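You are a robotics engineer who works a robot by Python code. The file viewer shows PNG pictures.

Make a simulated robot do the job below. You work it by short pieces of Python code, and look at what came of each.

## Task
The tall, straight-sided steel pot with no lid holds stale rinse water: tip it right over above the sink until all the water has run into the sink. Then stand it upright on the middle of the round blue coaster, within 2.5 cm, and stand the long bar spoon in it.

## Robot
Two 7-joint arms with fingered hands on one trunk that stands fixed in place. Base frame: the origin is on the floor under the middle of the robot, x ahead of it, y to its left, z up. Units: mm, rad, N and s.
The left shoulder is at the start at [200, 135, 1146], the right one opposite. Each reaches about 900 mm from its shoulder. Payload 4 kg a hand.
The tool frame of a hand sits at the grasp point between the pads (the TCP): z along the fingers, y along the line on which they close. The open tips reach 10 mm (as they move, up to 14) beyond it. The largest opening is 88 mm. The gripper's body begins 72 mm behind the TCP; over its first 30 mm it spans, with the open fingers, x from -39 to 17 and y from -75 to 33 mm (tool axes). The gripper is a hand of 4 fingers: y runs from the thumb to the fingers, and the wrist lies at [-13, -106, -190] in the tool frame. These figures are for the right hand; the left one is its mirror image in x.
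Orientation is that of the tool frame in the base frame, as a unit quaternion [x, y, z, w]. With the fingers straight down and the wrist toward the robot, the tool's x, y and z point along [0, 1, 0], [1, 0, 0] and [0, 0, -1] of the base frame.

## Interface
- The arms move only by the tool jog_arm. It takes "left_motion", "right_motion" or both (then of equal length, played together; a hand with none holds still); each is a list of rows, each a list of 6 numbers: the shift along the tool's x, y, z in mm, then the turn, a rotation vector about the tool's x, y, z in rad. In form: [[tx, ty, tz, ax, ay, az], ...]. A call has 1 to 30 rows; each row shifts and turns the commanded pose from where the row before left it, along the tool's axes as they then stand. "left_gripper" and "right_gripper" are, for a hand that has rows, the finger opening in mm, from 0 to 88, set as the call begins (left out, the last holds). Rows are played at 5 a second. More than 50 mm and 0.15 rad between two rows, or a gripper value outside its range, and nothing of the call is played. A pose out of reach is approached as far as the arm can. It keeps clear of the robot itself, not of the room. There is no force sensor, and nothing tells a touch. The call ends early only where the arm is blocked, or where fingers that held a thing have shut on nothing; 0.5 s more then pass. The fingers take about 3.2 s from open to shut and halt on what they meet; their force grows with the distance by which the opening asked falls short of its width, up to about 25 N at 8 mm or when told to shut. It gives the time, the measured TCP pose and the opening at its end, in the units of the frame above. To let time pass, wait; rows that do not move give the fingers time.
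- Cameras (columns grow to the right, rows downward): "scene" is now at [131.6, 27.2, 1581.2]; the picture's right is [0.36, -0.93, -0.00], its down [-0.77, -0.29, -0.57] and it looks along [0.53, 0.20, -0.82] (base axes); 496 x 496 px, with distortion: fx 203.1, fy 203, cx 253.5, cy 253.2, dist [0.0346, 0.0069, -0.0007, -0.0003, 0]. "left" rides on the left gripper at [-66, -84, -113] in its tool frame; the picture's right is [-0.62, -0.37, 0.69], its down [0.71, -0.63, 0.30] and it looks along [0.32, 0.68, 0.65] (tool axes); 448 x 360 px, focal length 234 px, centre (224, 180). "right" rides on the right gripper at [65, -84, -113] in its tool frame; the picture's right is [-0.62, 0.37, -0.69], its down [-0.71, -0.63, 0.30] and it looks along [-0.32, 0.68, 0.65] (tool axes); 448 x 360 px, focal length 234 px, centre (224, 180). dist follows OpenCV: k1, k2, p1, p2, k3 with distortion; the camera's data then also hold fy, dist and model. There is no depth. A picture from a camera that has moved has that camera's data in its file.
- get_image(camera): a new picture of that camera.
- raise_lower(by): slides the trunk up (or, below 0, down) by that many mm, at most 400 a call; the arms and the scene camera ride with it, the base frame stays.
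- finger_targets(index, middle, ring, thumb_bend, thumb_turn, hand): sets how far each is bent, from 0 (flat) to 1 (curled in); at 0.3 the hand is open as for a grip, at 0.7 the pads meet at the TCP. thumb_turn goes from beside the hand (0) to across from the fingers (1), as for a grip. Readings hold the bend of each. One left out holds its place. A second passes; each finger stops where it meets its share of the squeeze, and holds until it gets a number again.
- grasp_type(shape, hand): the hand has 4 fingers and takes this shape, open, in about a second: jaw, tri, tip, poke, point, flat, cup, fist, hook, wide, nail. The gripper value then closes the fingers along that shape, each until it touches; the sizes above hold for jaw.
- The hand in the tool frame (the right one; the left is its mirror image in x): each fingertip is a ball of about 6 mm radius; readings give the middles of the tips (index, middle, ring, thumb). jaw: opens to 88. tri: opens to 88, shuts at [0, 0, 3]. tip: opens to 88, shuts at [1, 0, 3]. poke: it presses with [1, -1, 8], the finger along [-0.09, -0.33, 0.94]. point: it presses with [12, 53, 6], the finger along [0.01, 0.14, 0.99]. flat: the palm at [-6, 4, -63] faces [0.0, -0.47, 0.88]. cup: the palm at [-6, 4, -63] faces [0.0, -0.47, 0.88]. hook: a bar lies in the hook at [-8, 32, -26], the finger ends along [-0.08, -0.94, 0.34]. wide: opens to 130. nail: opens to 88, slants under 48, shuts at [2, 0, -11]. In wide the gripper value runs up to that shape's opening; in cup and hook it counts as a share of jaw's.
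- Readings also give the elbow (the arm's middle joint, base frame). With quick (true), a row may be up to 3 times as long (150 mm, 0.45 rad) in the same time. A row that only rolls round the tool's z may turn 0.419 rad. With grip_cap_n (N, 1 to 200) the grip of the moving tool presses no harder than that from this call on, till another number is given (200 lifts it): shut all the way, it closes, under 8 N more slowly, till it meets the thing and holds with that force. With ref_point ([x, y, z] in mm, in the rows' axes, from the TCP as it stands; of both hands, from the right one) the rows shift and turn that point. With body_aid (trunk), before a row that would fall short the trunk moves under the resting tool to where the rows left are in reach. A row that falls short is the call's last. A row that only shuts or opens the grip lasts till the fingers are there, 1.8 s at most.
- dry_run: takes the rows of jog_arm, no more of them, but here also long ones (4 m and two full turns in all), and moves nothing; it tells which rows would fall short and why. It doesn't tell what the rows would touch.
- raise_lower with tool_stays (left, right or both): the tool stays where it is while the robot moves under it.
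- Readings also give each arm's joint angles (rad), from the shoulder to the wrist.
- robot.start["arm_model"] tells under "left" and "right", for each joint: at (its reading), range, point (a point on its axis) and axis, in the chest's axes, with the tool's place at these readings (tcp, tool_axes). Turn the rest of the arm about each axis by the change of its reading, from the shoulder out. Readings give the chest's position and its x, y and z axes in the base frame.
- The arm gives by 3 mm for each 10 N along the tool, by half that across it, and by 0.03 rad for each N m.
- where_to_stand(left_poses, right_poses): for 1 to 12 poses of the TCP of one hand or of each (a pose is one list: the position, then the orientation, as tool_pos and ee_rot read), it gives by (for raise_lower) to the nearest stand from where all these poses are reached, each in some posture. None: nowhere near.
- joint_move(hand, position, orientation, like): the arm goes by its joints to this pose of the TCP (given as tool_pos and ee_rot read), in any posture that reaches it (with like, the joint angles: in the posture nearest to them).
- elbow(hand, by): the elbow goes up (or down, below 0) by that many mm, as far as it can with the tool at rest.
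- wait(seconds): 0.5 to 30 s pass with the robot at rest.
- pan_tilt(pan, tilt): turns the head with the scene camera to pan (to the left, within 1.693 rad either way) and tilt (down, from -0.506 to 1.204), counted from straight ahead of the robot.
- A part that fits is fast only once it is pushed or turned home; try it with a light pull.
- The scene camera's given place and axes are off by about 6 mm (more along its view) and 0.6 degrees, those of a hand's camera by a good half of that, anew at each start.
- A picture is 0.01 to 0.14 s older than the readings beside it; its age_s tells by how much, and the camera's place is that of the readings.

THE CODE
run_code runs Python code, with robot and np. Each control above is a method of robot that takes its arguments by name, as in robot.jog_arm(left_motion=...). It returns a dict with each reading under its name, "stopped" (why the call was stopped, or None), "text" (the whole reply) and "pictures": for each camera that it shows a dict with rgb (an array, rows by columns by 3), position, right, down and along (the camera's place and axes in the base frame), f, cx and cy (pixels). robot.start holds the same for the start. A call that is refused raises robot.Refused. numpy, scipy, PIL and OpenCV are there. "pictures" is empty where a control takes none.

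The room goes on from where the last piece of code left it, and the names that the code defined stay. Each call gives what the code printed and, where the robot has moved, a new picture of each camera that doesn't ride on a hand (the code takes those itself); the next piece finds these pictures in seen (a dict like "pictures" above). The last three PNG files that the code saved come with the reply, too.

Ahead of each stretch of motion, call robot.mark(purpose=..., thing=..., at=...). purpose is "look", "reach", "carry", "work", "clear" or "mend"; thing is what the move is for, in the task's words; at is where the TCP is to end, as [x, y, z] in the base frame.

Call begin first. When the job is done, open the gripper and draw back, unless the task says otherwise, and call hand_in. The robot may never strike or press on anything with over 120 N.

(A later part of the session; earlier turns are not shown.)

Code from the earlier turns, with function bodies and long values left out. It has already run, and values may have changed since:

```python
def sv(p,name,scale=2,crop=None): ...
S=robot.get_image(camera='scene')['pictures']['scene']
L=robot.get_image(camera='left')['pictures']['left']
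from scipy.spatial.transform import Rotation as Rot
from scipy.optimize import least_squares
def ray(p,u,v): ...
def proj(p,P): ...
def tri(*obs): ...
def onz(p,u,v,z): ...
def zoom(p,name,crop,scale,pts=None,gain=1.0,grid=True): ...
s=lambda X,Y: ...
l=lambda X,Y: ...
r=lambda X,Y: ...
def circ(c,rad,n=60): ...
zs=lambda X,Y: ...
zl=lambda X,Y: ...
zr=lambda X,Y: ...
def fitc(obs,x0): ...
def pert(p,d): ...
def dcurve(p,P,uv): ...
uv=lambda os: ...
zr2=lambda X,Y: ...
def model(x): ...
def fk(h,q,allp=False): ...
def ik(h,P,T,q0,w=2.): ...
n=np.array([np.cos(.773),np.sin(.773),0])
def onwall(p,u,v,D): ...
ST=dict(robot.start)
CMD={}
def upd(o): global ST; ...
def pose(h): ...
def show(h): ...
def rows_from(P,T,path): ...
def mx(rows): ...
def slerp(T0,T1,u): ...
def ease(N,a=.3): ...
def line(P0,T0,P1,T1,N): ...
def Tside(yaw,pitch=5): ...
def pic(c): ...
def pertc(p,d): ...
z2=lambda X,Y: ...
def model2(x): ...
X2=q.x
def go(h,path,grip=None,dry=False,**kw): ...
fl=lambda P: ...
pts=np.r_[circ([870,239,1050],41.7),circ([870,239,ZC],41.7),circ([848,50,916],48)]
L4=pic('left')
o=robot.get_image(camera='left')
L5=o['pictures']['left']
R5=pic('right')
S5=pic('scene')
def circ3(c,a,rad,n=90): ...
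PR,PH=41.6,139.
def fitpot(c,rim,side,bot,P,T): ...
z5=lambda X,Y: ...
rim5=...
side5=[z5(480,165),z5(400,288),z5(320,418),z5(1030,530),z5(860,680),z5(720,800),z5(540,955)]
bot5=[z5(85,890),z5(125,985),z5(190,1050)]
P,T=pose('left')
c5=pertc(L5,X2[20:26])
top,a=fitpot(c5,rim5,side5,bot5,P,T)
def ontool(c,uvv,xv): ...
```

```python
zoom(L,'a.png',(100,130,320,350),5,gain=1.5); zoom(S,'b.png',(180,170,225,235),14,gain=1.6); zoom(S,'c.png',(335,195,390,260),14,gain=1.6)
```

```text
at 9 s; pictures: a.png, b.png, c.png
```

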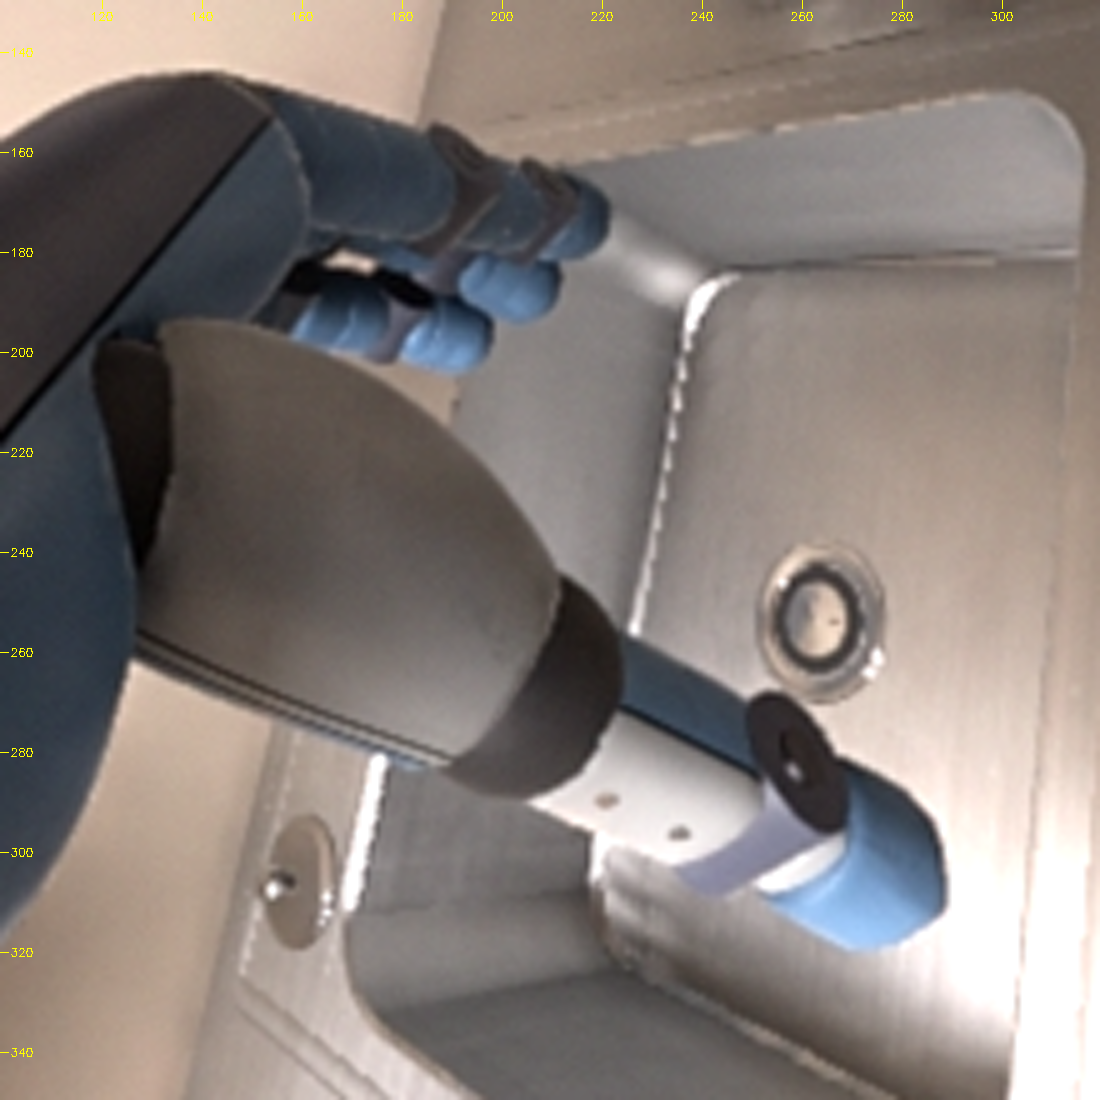

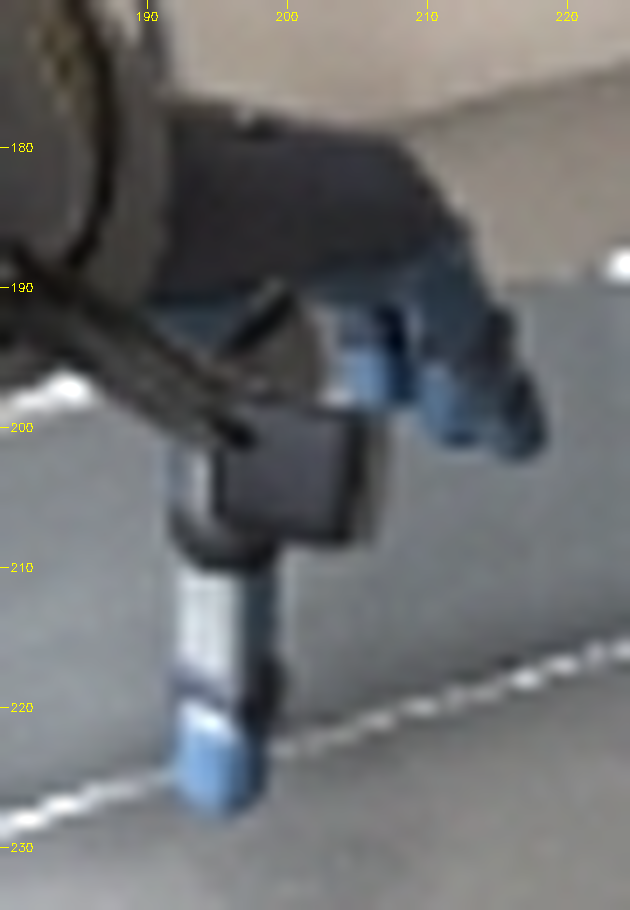

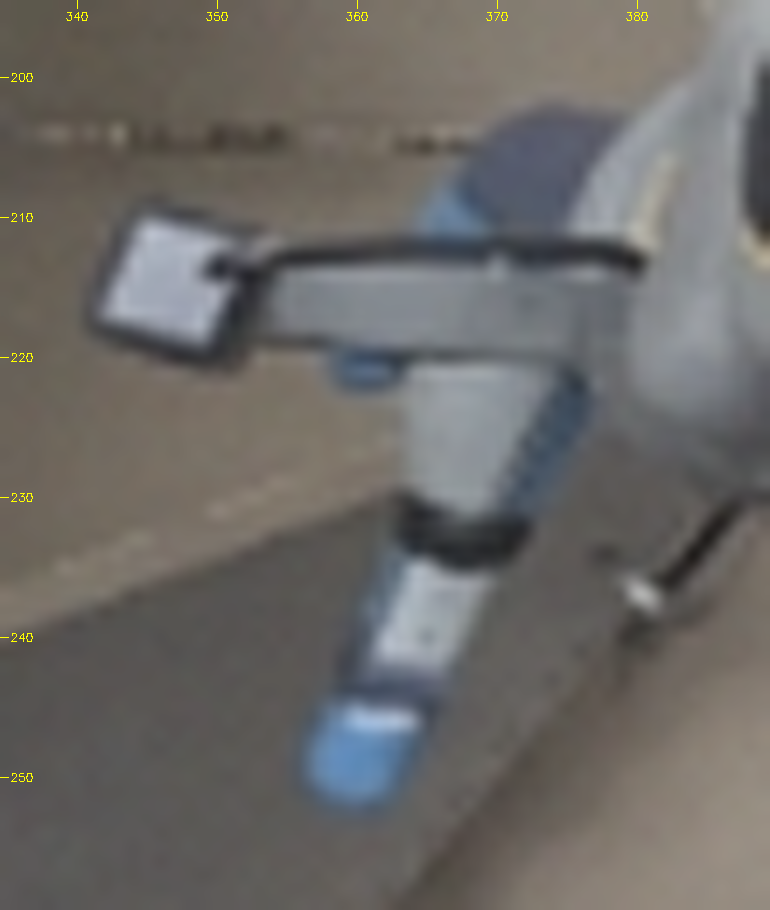

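```python
def tocam(c,P,T,mirror=False):
    q=dict(c); M=np.diag([-1 if mirror else 1,1,1])
    q['position']=M@T.T@(np.array(c['position'])-P)
    for k in('right','down','along'): q[k]=M@T.T@np.array(c[k])
    return q
Pl0=np.array(robot.start['left_tool_pos']);Tl0=Rot.from_quat(robot.start['left_ee_rot']).as_matrix()
Pr0=np.array(robot.start['right_tool_pos']);Tr0=Rot.from_quat(robot.start['right_ee_rot']).as_matrix()
Sc=pertc(S,X2[14:20])
cH=tocam(pertc(L,X2[20:26]),Pl0,Tl0); cB=tocam(Sc,Pl0,Tl0); cC=tocam(Sc,Pr0,Tr0,True)
A=lambda X,Y:(cH,100+X/5-.5,130+Y/5-.5); B=lambda X,Y:(cB,180+X/14-.5,170+Y/14-.5); C=lambda X,Y:(cC,335+X/14-.5,195+Y/14-.5)
print('tip proj',proj(cH,robot.start['left_fingertips']),proj(tocam(L,Pl0,Tl0),robot.start['left_fingertips']),A(870,870)[1:],A(570,215)[1:],A(525,287)[1:],A(460,338)[1:])
print('tip',tri(A(870,870),B(215,775),C(355,765)))
print('IP',tri(A(755,815),B(220,700),C(392,690)))
print('MCP',tri(A(515,690),B(222,520),C(462,520)))
print('meta',tri(A(330,520),C(495,415)))
def ox(o,xv):
    p,d=ray(*o); return p+d*(xv-p[0])/d[0]
print('idx PIP',ox(A(445,190),-5),'DIP',ox(A(530,210),-5),'knuckle',ox(A(270,165),-5))
W=lambda X,Y:(cH,)+z5(X,Y)
for xv in (0,3):
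    print('now: tip',ox(W(750,1020),xv),'IP',ox(W(635,890),xv),'MCP',ox(W(400,755),xv),'meta',ox(W(290,610),xv))
    print('jaw: tip',ox(A(870,870),xv),'IP',ox(A(755,815),xv),'MCP',ox(A(515,690),xv),'meta',ox(A(330,520),xv))
```

```text
tip proj [[211.436 175.869]
 [201.064 185.995]
 [187.791 197.818]
 [270.054 303.11 ]] [[215.475 174.723]
 [204.956 184.796]
 [191.666 196.547]
 [275.889 300.976]] (273.5, 303.5) (213.5, 172.5) (204.5, 186.9) (191.5, 197.1)
tip (array([ -3.577, -52.34 ,  -5.387]), [1.6, 0.1, 1.7])
IP (array([ -3.777, -46.418, -18.237]), [1.4, 0.7, 1.9])
MCP (array([ -6.827, -36.75 , -48.092]), [3.8, 1.8, 2.1])
meta (array([ -5.807, -21.759, -57.747]), [1.2, 1.2])
idx PIP [ -5.     43.828 -22.211] DIP [-5.    49.136 -4.017] knuckle [ -5.     31.606 -51.92 ]
now: tip [  0.    -67.227  -9.295] IP [  0.    -53.32  -18.624] MCP [  0.    -38.358 -45.596] meta [  0.    -21.959 -54.727]
jaw: tip [  0.    -50.502   3.584] IP [  0.    -44.615 -10.776] MCP [  0.    -32.869 -36.474] meta [  0.    -16.805 -51.814]
now: tip [  3.    -66.524  -4.812] IP [  3.    -51.991 -14.561] MCP [  3.    -36.356 -42.746] meta [  3.    -19.22  -52.288]
jaw: tip [  3.    -49.046   8.646] IP [  3.    -42.895  -6.36 ] MCP [  3.    -30.62  -33.214] meta [  3.    -13.833 -49.244]
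at 9 s; pictures: none, as the robot has not moved
```

```python
P,T=CMD['left']; Pn=P-4*T[:,2]
robot.mark(purpose='reach',thing='tall steel pot',at=fl(Pn))
o=go('left',[(Pn,T)]*6,grip=0)
L6=pic('left'); zoom(L6,'l.png',(90,90,370,360),4,gain=1.4)
```

```text
rows (6, np.float64(4.0), np.float64(0.0))
t 10.3 stopped None | pos [875.2 236.3 992.9] axes [[-0.084, 0.022, -0.996], [0.258, 0.966, -0.0], [0.962, -0.257, -0.087]] w 101.9 bend [0.36, 0.38, 0.38, 0.0, 0.97] tips [[-4.9, 42.8, 3.9], [9.1, 41.6, 3.3], [23.2, 41.9, -0.2], [-0.6, -64.5, -7.6]] q [0.159, 1.061, 0.073, 1.77, 0.283, -1.22, 1.37] elbow [528.6, 184.5, 1291.6] chest [201.8, 0.4, 1145.8]
err [-0.074 -1.153  0.423] [-0.    -0.     0.001]
at 10 s; pictures: scene, l.png
```

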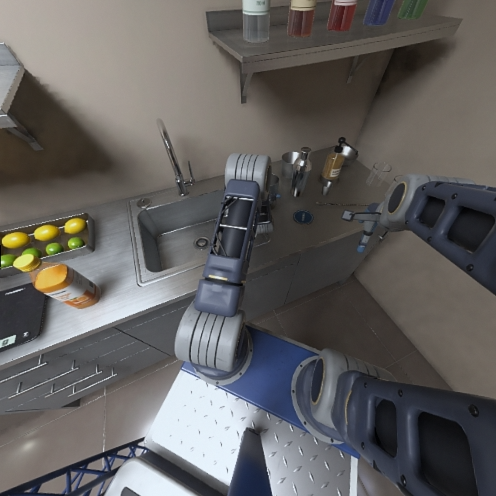

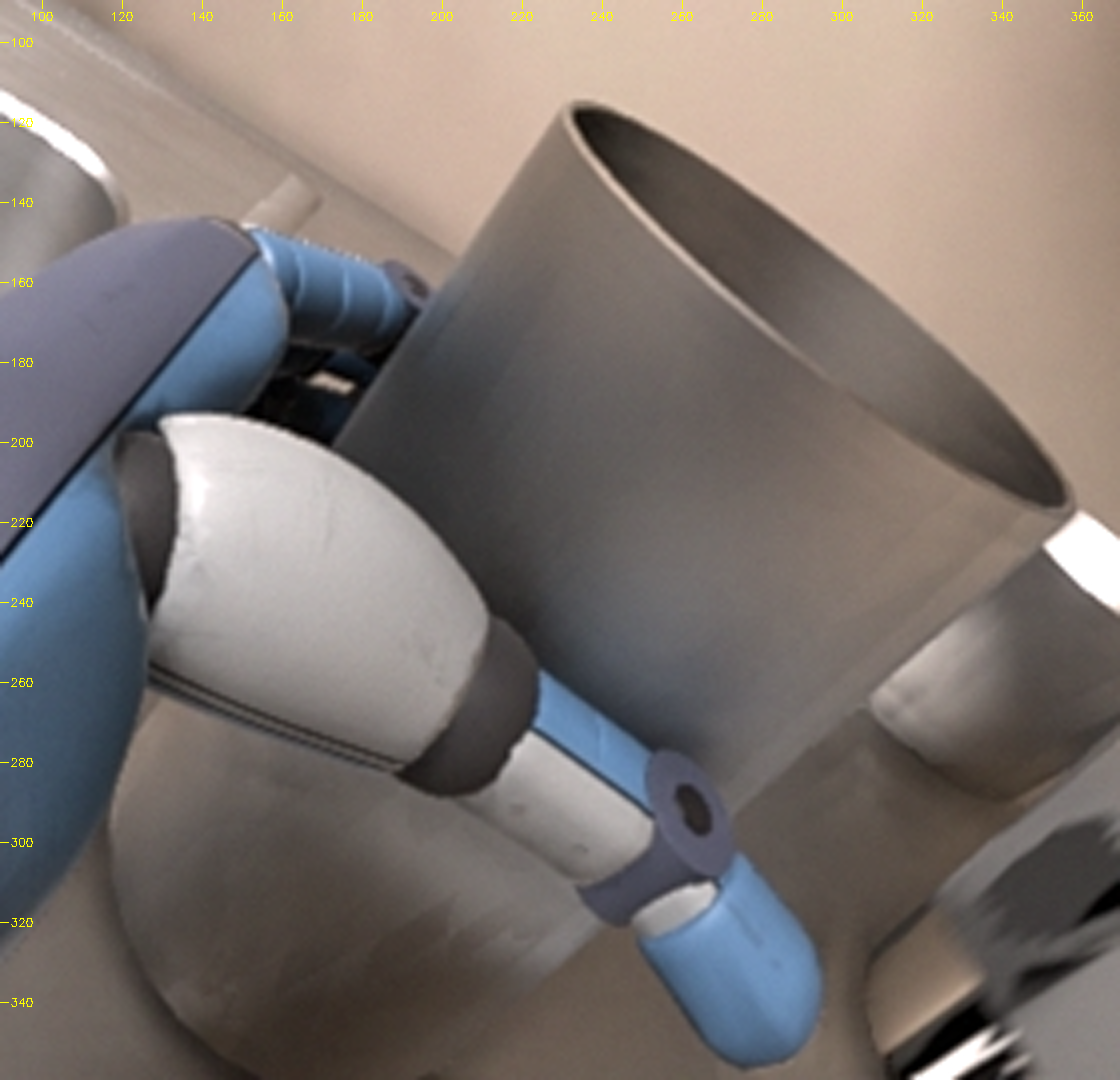

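```python
L7=pic('left'); print(np.abs(L7['rgb'].astype(float)-L6['rgb']).mean())
rim6=[z5(561,115),z5(583,99),z5(680,140),z5(790,218),z5(900,312),z5(1010,420),z5(1075,505),z5(1010,500),z5(900,435),z5(780,345),z5(670,255),z5(595,175)]
side6=[z5(500,200),z5(430,303),z5(345,428),z5(1040,545),z5(880,690),z5(740,805),z5(560,965)]
bot6=[z5(110,850),z5(135,965),z5(200,1040)]
P,T=pose('left'); c6=pertc(L6,X2[20:26])
top,a=fitpot(c6,rim6,side6,bot6,P,T)
for tp in ST['left_fingertips']:
    v=P+T@np.array(tp)-top; print('tip gap',np.linalg.norm(v-(v@a)*a)-PR-6)
top_,a_=fitpot(L6,rim6,side6,bot6,P,T)
for xv in (0,-3):
    print('now: tip',ox(W(748,990),xv),'IP',ox(W(655,850),xv),'MCP',ox(W(455,705),xv),'meta',ox(W(305,580),xv))
zoom(c6|{'rgb':L7['rgb']},'l.png',(90,90,370,360),4,np.r_[circ3(top,a,PR),circ3(top-PH*a,a,PR)],gain=1.4)
```

```text
7.913045634920635
tool: top [-56.447  -5.177  -4.37 ] axis [-0.996 -0.009 -0.089] res [ 0.   0.5  1.3  0.4 -0.8 -1.5 -0.2 -0.5 -0.4 -0.4  0.7  0.5 -0.4  0.6 -0.7 -0.2 -0.   0.2  0.1  0.9  0.   0.7]
base: top [ 874.397  231.156 1049.514] axis [-0.004 -0.008  1.   ] bottom [874.982 232.26  910.519]
tip gap 0.05885888876822065
tip gap -1.3677381382367173
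tip gap -1.13134296354513
tip gap 12.763113781688261
tool: top [-54.248  -4.807  -6.896] axis [-0.996 -0.005 -0.09 ] res [ 0.   0.5  1.3  0.4 -0.8 -1.5 -0.2 -0.5 -0.4 -0.4  0.7  0.5 -0.4  0.6 -0.7 -0.2 -0.   0.2  0.1  0.9  0.   0.6]
base: top [ 871.877  232.213 1047.543] axis [-0.004 -0.004  1.   ] bottom [872.498 232.705 908.545]
now: tip [  0.    -64.618  -7.178] IP [  0.    -49.182 -12.024] MCP [  0.    -31.929 -35.648] meta [  0.    -17.371 -51.815]
now: tip [ -3.    -65.438 -11.756] IP [ -3.    -50.697 -16.384] MCP [ -3.    -34.22  -38.946] meta [ -3.    -20.317 -54.386]
at 10 s; pictures: l.png
```

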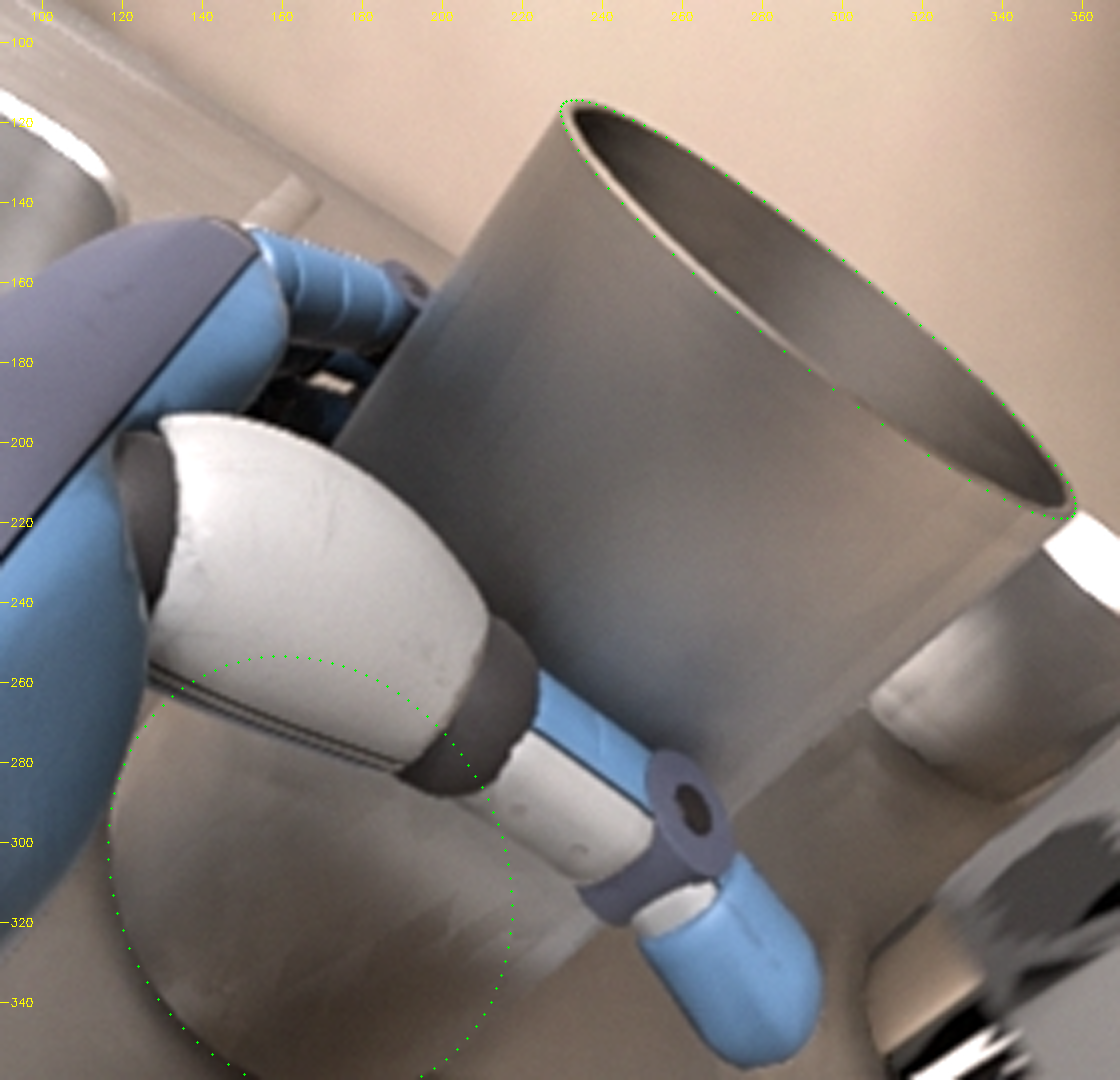

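```python
P,T=CMD['left']; d=-6*T[:,1]-3*T[:,2]
robot.mark(purpose='mend',thing='tall steel pot',at=fl(P+d))
o=go('left',[(P,T),(P+.15*d,T),(P+.6*d,T),(P+d,T)],grip=108)
L8=pic('left'); zoom(pertc(L8,X2[20:26]),'l.png',(90,90,370,360),4,np.r_[circ3(top,a,PR),circ3(top-PH*a,a,PR)],gain=1.4)
P,T=pose('left'); print(T.T@(top-57*a-P))
```

```text
rows (4, np.float64(3.0), np.float64(0.0))
t 12.0 stopped None | pos [871.  234.6 991.9] axes [[-0.084, 0.02, -0.996], [0.258, 0.966, -0.003], [0.962, -0.257, -0.087]] w 102.5 bend [0.3, 0.32, 0.32, 0.11, 1.0] tips [[-4.9, 48.3, 1.9], [8.6, 47.1, 4.1], [23.1, 48.4, -0.5], [-1.0, -62.2, -3.5]] q [0.157, 1.054, 0.077, 1.792, 0.288, -1.232, 1.372] elbow [528.7, 184.9, 1292.0] chest [201.8, 0.4, 1145.8]
err [ 0.166  2.169 -0.839] [-0.003  0.     0.001]
[-0.979 -1.953  4.217]
at 12 s; pictures: scene, l.png
```

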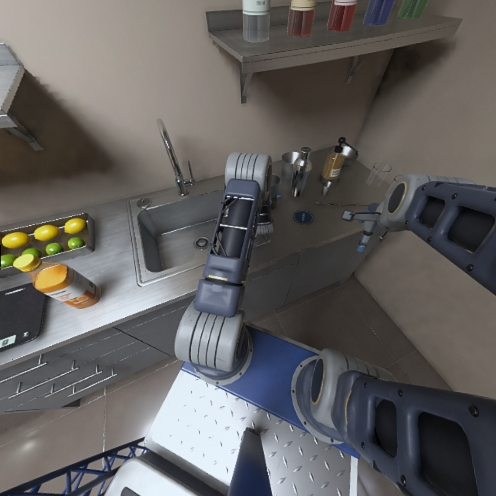

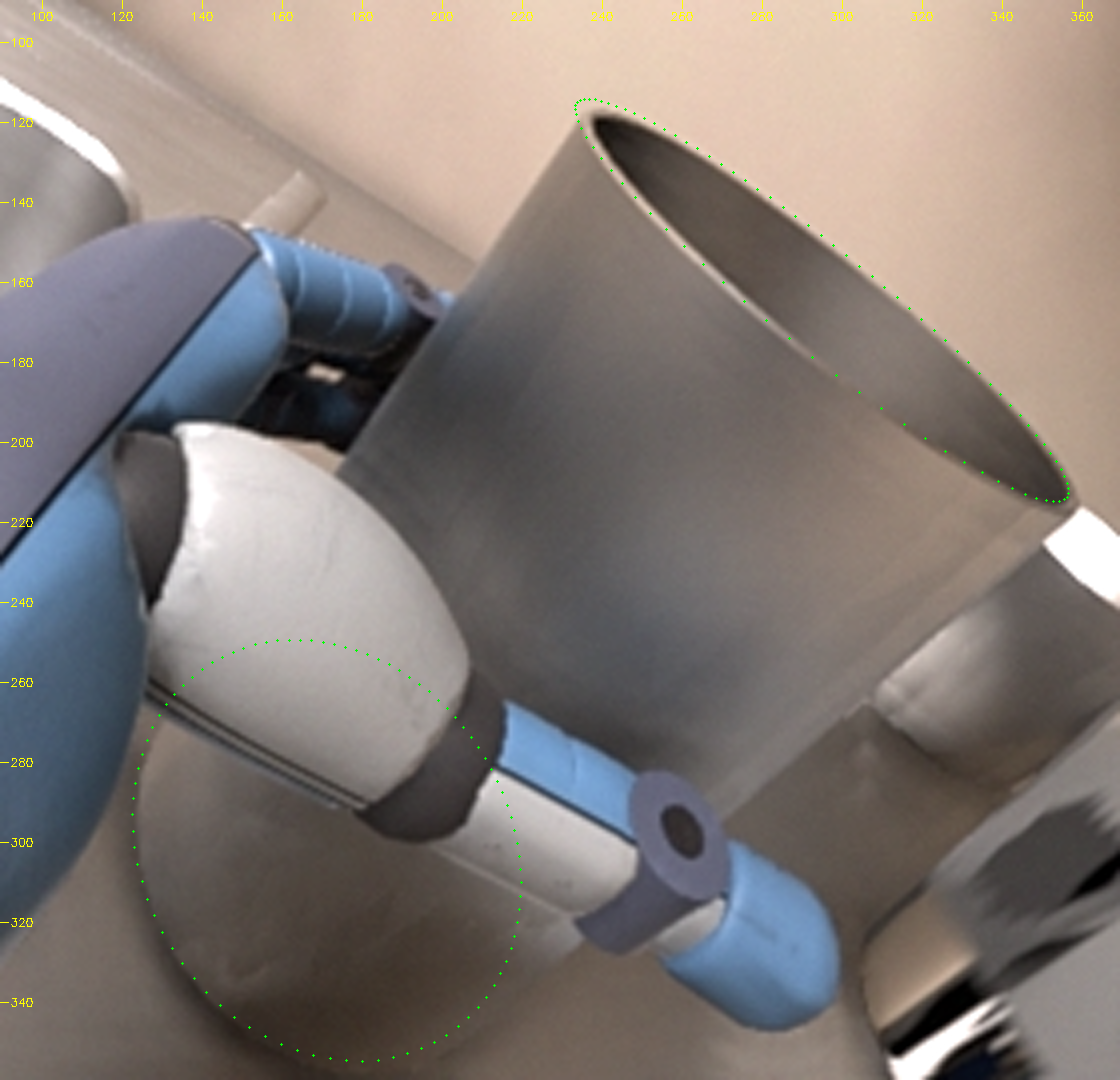

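```python
o=go('left',[CMD['left']],grip=0)
L9=pic('left'); zoom(pertc(L9,X2[20:26]),'l.png',(90,90,370,360),4,np.r_[circ3(top,a,PR),circ3(top-PH*a,a,PR)],gain=1.4)
```

```text
rows (1, np.float64(0.0), np.float64(0.0))
t 13.2 stopped None | pos [870.7 234.4 992.1] axes [[-0.084, 0.022, -0.996], [0.258, 0.966, -0.0], [0.962, -0.257, -0.087]] w 76.8 bend [0.35, 0.35, 0.36, 0.37, 0.97] tips [[-5.1, 45.0, 2.7], [9.9, 44.1, 3.2], [23.4, 43.6, -0.8], [-0.4, -45.7, 2.1]] q [0.155, 1.054, 0.077, 1.792, 0.288, -1.236, 1.372] elbow [528.7, 184.9, 1292.0] chest [201.8, 0.4, 1145.8]
err [-0.134  1.969 -0.639] [-0.    -0.     0.001]
at 13 s; pictures: scene, l.png
```

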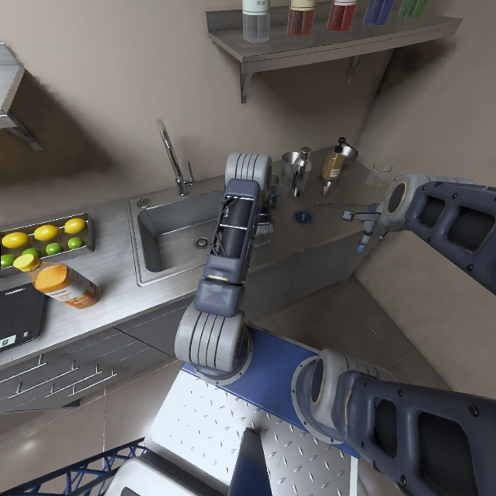

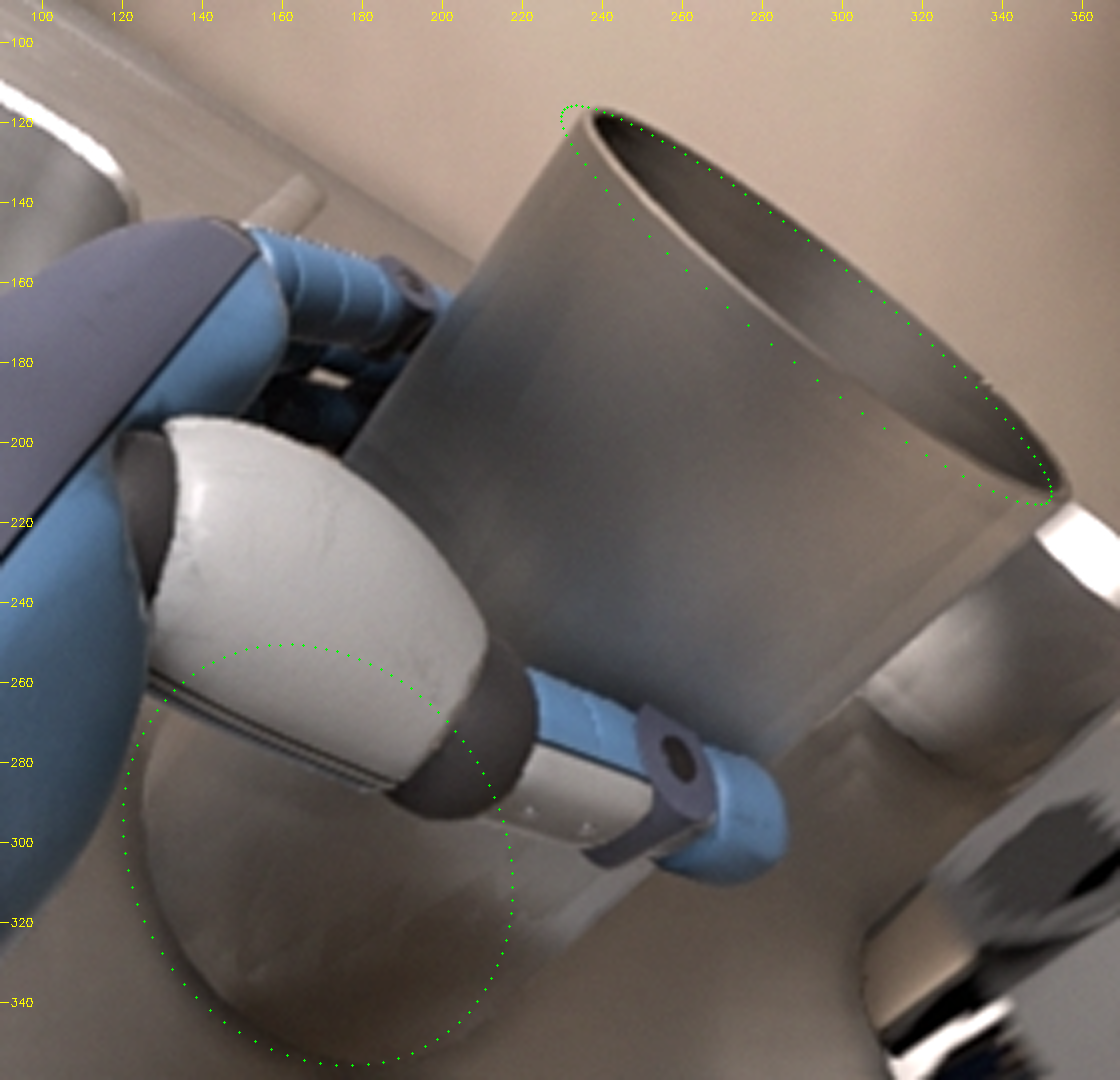

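```python
rim9=[z5(580,120),z5(603,106),z5(700,148),z5(800,220),z5(900,305),z5(1000,398),z5(1072,492),z5(1010,484),z5(900,420),z5(790,338),z5(690,256),z5(615,180)]
side9=[z5(520,203),z5(450,303),z5(365,428),z5(1040,530),z5(880,680),z5(790,752),z5(570,938)]
bot9=[z5(143,830),z5(168,950),z5(250,1038),z5(350,1065)]
P,T=pose('left'); c9=pertc(L9,X2[20:26])
top,a=fitpot(c9,rim9,side9,bot9,P,T); topT=T.T@(top-P); aT=T.T@a; Pgrasp,Tgrasp=P,T
tt=np.array([-n[1],n[0],0])
Ppour=735*n-120*tt+np.array([0,0,1035.]); Tpour=Tside(5)
print(Ppour)
robot.mark(purpose='carry',thing='tall steel pot',at=fl(Ppour))
P,T=CMD['left']
o=go('left',line(P,T,P+np.array([-4,4,42]),T,5))
def potpts():
    P,T=pose('left'); tp=P+T@topT; aa=T@aT; return np.r_[circ3(tp,aa,PR),circ3(tp-PH*aa,aa,PR)]
L10=pic('left'); zoom(pertc(L10,X2[20:26]),'l.png',(90,90,370,360),4,potpts(),gain=1.4)
```

```text
tool: top [-59.3    -3.665   0.557] axis [-0.996 -0.008 -0.092] res [ 0.   0.2  1.3  0.5 -0.6 -0.8 -0.5 -1.  -0.4 -0.3  0.6  0.8 -1.4  1.1  1.  -1.1 -0.5 -0.1 -0.2 -0.1  1.2  0.3 -0.7]
base: top [ 875.269  229.386 1051.128] axis [-0.007 -0.007  1.   ] bottom [876.243 230.299 912.134]
[ 609.921  427.342 1035.   ]
rows (5, np.float64(10.6), np.float64(0.0))
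t 14.6 stopped None | pos [ 866.5  237.9 1034.2] axes [[-0.086, 0.02, -0.996], [0.258, 0.966, -0.003], [0.962, -0.258, -0.088]] w 76.9 bend [0.35, 0.36, 0.36, 0.35, 0.98] tips [[-4.2, 44.3, 4.3], [10.3, 43.0, 3.5], [23.4, 42.1, 0.3], [1.1, -47.5, 1.9]] q [0.169, 0.948, 0.08, 1.85, 0.29, -1.183, 1.36] elbow [510.9, 184.8, 1325.5] chest [202.0, 0.4, 1145.7]
err [-0.334  1.469 -0.539] [-0.003  0.002  0.001]
at 15 s; pictures: scene, l.png
```

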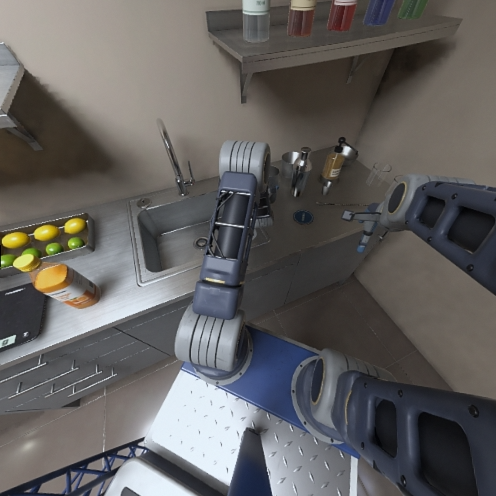

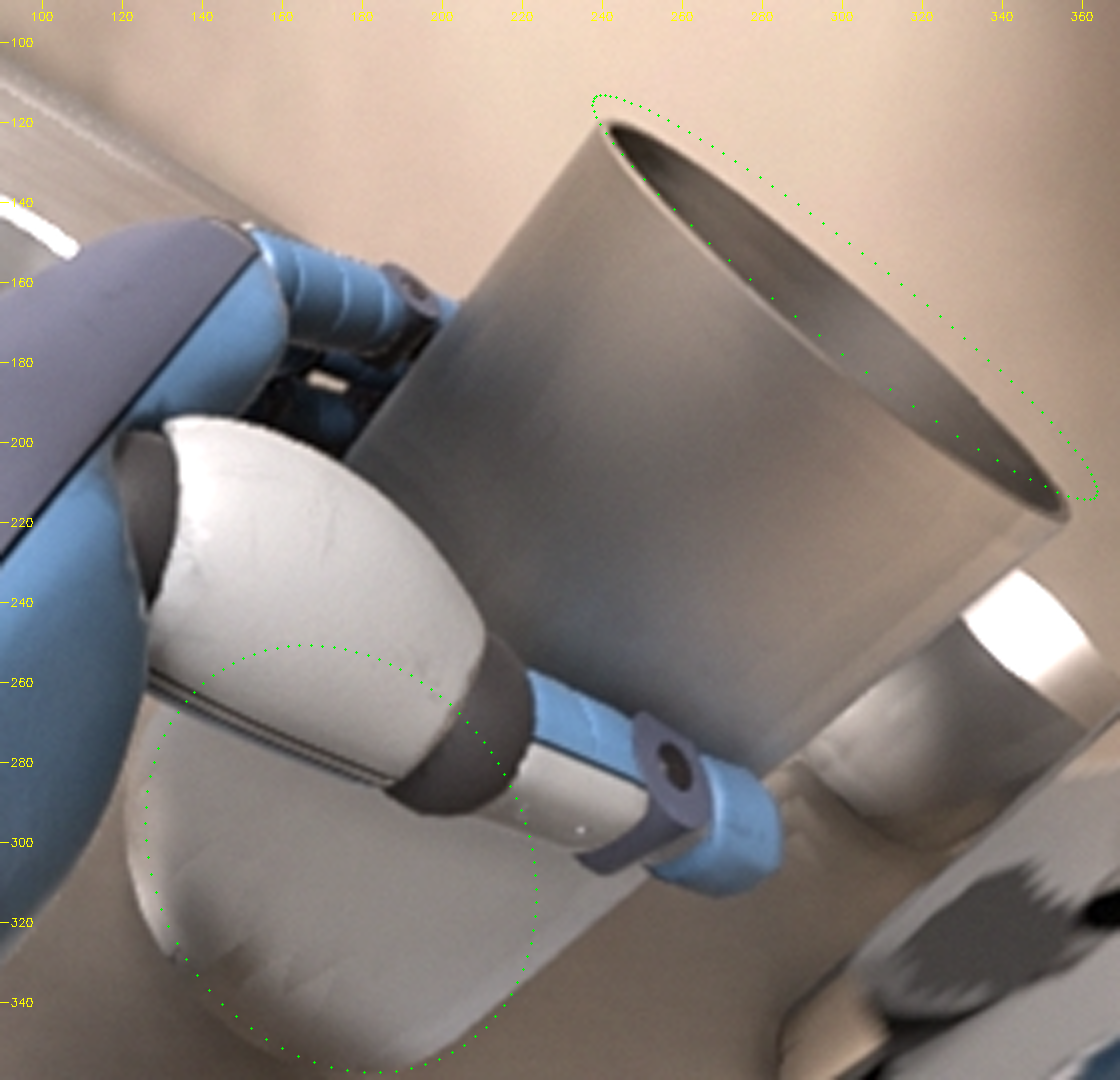

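```python
# fixed hand-camera model in the tool frame (mean over the readings)
cT=tocam(L,Pl0,Tl0); print({k:cT[k] for k in('position','right','down','along')})
P,T=pose('left'); c_=tocam(L10,P,T); print({k:c_[k] for k in('position','right','down','along')})
c_=tocam(L9,Pgrasp,Tgrasp); print({k:c_[k] for k in('position','right','down','along')})
O3=np.zeros(3); I3=np.eye(3)
fitpot(cH,rim9,side9,bot9,O3,I3)
rim10=[z5(597,127),z5(615,119),z5(700,166),z5(800,243),z5(900,327),z5(1000,422),z5(1070,512),z5(1010,498),z5(900,422),z5(790,333),z5(690,243),z5(630,180)]
side10=[z5(540,200),z5(465,303),z5(370,428),z5(1040,548),z5(880,682),z5(790,760),z5(570,938)]
bot10=[z5(126,830),z5(160,950),z5(250,1033),z5(350,1066)]
topT,aT=fitpot(cH,rim10,side10,bot10,O3,I3)
L11=pic('left')
def inhand(c,name='l.png'): zoom(cH|{'rgb':c['rgb']},name,(90,90,370,360),4,np.r_[circ3(topT,aT,PR),circ3(topT-PH*aT,aT,PR)],gain=1.4)
inhand(L11)
P,T=CMD['left']
carry=line(P,T,Ppour,Tpour,13)
axp=np.array([np.cos(np.radians(42)),np.sin(np.radians(42)),0])
def Tp(deg): return Rot.from_rotvec(axp*np.radians(deg)).as_matrix()@Tpour
go('left',carry+[(Ppour,Tp(d)) for d in range(15,181,15)],dry=True)
qq=np.array(ST['left_joint angles'])
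for p,t in carry[3::3]+[(Ppour,Tp(d)) for d in range(30,181,30)]:
    qq,e=ik('left',p,t,qq); _,_,pp,_=fk('left',qq,True); print(qq,round(e,1),'wrist',pp[5].round(),'axis',t@aT)
```

```text
{'position': array([ -64.642,  -82.142, -111.708]), 'right': array([-0.621, -0.369,  0.691]), 'down': array([ 0.714, -0.631,  0.305]), 'along': array([0.324, 0.683, 0.655])}
{'position': array([ -65.044,  -84.102, -111.986]), 'right': array([-0.618, -0.368,  0.695]), 'down': array([ 0.716, -0.63 ,  0.302]), 'along': array([0.326, 0.684, 0.653])}
{'position': array([ -66.992,  -85.38 , -112.298]), 'right': array([-0.621, -0.369,  0.692]), 'down': array([ 0.714, -0.63 ,  0.305]), 'along': array([0.324, 0.684, 0.654])}
tool: top [-56.996  -0.549   1.228] axis [-0.996 -0.008 -0.093] res [ 0.   0.2  1.3  0.5 -0.6 -0.8 -0.5 -1.  -0.4 -0.3  0.6  0.8 -1.4  1.1  1.1 -1.1 -0.5 -0.1 -0.2 -0.1  1.2  0.3 -0.7]
base: top [-56.996  -0.549   1.228] axis [-0.996 -0.008 -0.093] bottom [81.401  0.503 14.112]
tool: top [-55.623  -0.205   5.501] axis [-0.999 -0.011 -0.051] res [ 0.7  0.1 -0.2 -0.8 -0.7 -0.4  0.3 -0.6 -0.7 -0.4  0.2  0.6  0.4  0.7 -1.4 -1.1  0.4  0.   0.3  0.7  0.8  1.2  0.4]
base: top [-55.623  -0.205   5.501] axis [-0.999 -0.011 -0.051] bottom [83.189  1.351 12.549]
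rows (25, np.float64(31.4), np.float64(0.262))
every row is in reach
left fingertips at the last pose, as now bent (base frame): [[654.0, 424.0, 1031.0], [653.0, 422.0, 1045.0], [652.0, 417.0, 1059.0], [564.0, 438.0, 1036.0]]
[ 0.236  0.891  0.046  2.047  0.28  -1.314  1.427] 0.0 wrist [ 596.  213. 1039.] axis [ 0.034 -0.017  0.999]
[ 0.328  0.85  -0.007  2.239  0.245 -1.449  1.511] 0.0 wrist [ 529.  249. 1039.] axis [ 0.036 -0.014  0.999]
[ 0.442  0.838 -0.082  2.382  0.178 -1.566  1.592] 0.0 wrist [ 464.  285. 1039.] axis [ 0.037 -0.01   0.999]
[ 0.512  0.841 -0.133  2.437  0.126 -1.62   1.633] 0.0 wrist [ 430.  305. 1039.] axis [ 0.037 -0.008  0.999]
[ 0.352  0.812 -0.284  2.451  0.202 -1.567  1.215] 0.0 wrist [ 434.  301. 1053.] axis [ 0.369 -0.376  0.85 ]
[ 0.177  0.814 -0.431  2.455  0.286 -1.522  0.788] 0.0 wrist [ 442.  292. 1063.] axis [ 0.606 -0.64   0.473]
[-0.003  0.859 -0.574  2.448  0.37  -1.482  0.369] 0.0 wrist [ 452.  280. 1065.] axis [ 0.685 -0.728 -0.031]
[-0.173  0.956 -0.711  2.432  0.446 -1.442 -0.027] 0.0 wrist [ 462.  269. 1059.] axis [ 0.585 -0.617 -0.526]
[-0.319  1.101 -0.835  2.411  0.505 -1.394 -0.392] 0.0 wrist [ 468.  262. 1047.] axis [ 0.333 -0.336 -0.881]
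[-0.433  1.281 -0.944  2.392  0.54  -1.337 -0.73 ] 0.0 wrist [ 470.  261. 1031.] axis [-0.004  0.038 -0.999]
at 15 s; pictures: scene, l.png
```

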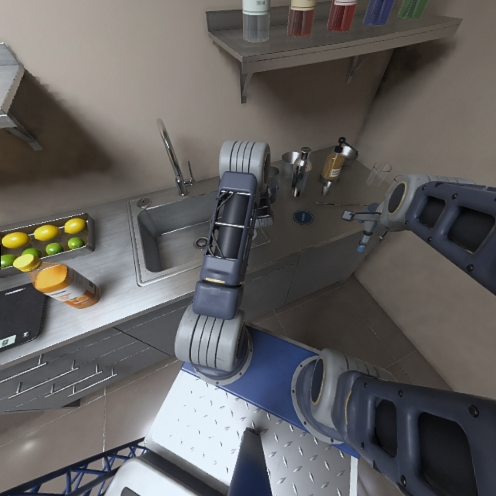

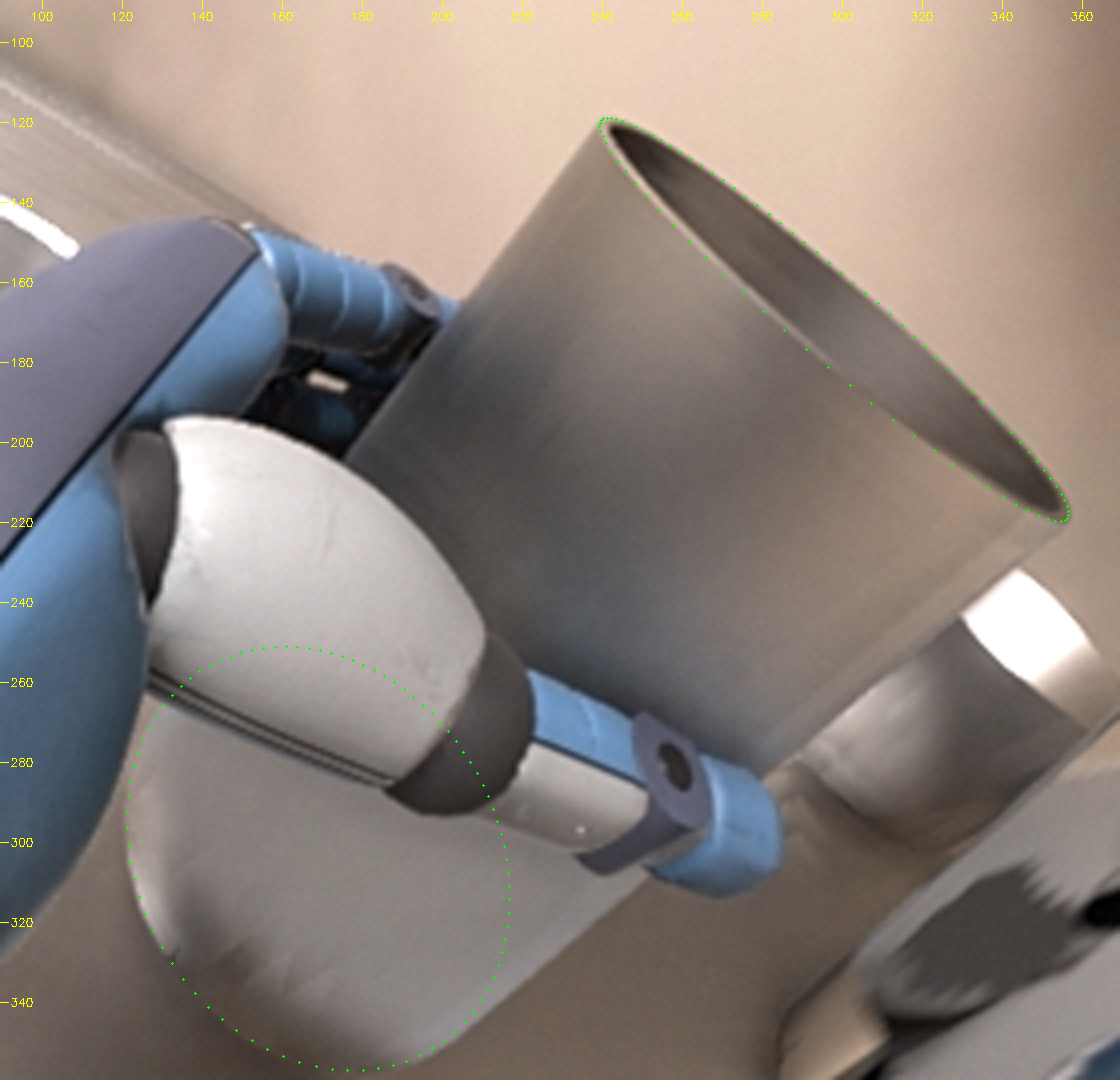

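```python
Ppour=738*n-105*tt+np.array([0,0,1035.]); Tpour=Tside(13,3)
axp=np.array([np.cos(np.radians(31)),np.sin(np.radians(31)),0])
P,T=CMD['left']
carry=line(P,T,Ppour,Tpour,14)
go('left',carry+[(Ppour,Tp(d)) for d in range(15,181,15)],dry=True)
robot.mark(purpose='carry',thing='tall steel pot',at=fl(Ppour))
o=go('left',carry)
L12=pic('left'); S12=pic('scene'); inhand(L12)
zoom(pertc(S12,X2[14:20]),'s.png',(100,100,320,320),5,potpts(),gain=1.3); zoom(L12,'l2.png',(0,0,448,360),2)
```

```text
rows (26, np.float64(30.5), np.float64(0.262))
every row is in reach
left fingertips at the last pose, as now bent (base frame): [[638.0, 415.0, 1031.0], [636.0, 414.0, 1045.0], [633.0, 411.0, 1059.0], [568.0, 473.0, 1036.0]]
rows (14, np.float64(30.5), np.float64(0.045))
t 17.9 stopped None | pos [ 602.4  440.5 1033.4] axes [[-0.054, -0.01, -0.998], [-0.218, 0.976, 0.002], [0.974, 0.218, -0.055]] w 77.0 bend [0.35, 0.36, 0.36, 0.35, 0.98] tips [[-6.2, 44.0, 4.5], [8.3, 42.7, 3.6], [23.4, 42.1, 0.3], [1.1, -47.5, 1.9]] q [0.489, 0.86, -0.11, 2.429, 0.304, -1.642, 1.656] elbow [459.6, 275.2, 1354.8] chest [201.3, 0.3, 1145.3]
err [ 0.806  0.326 -1.6  ] [ 0.001  0.003 -0.007]
at 18 s; pictures: scene, l.png, s.png, l2.png
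```

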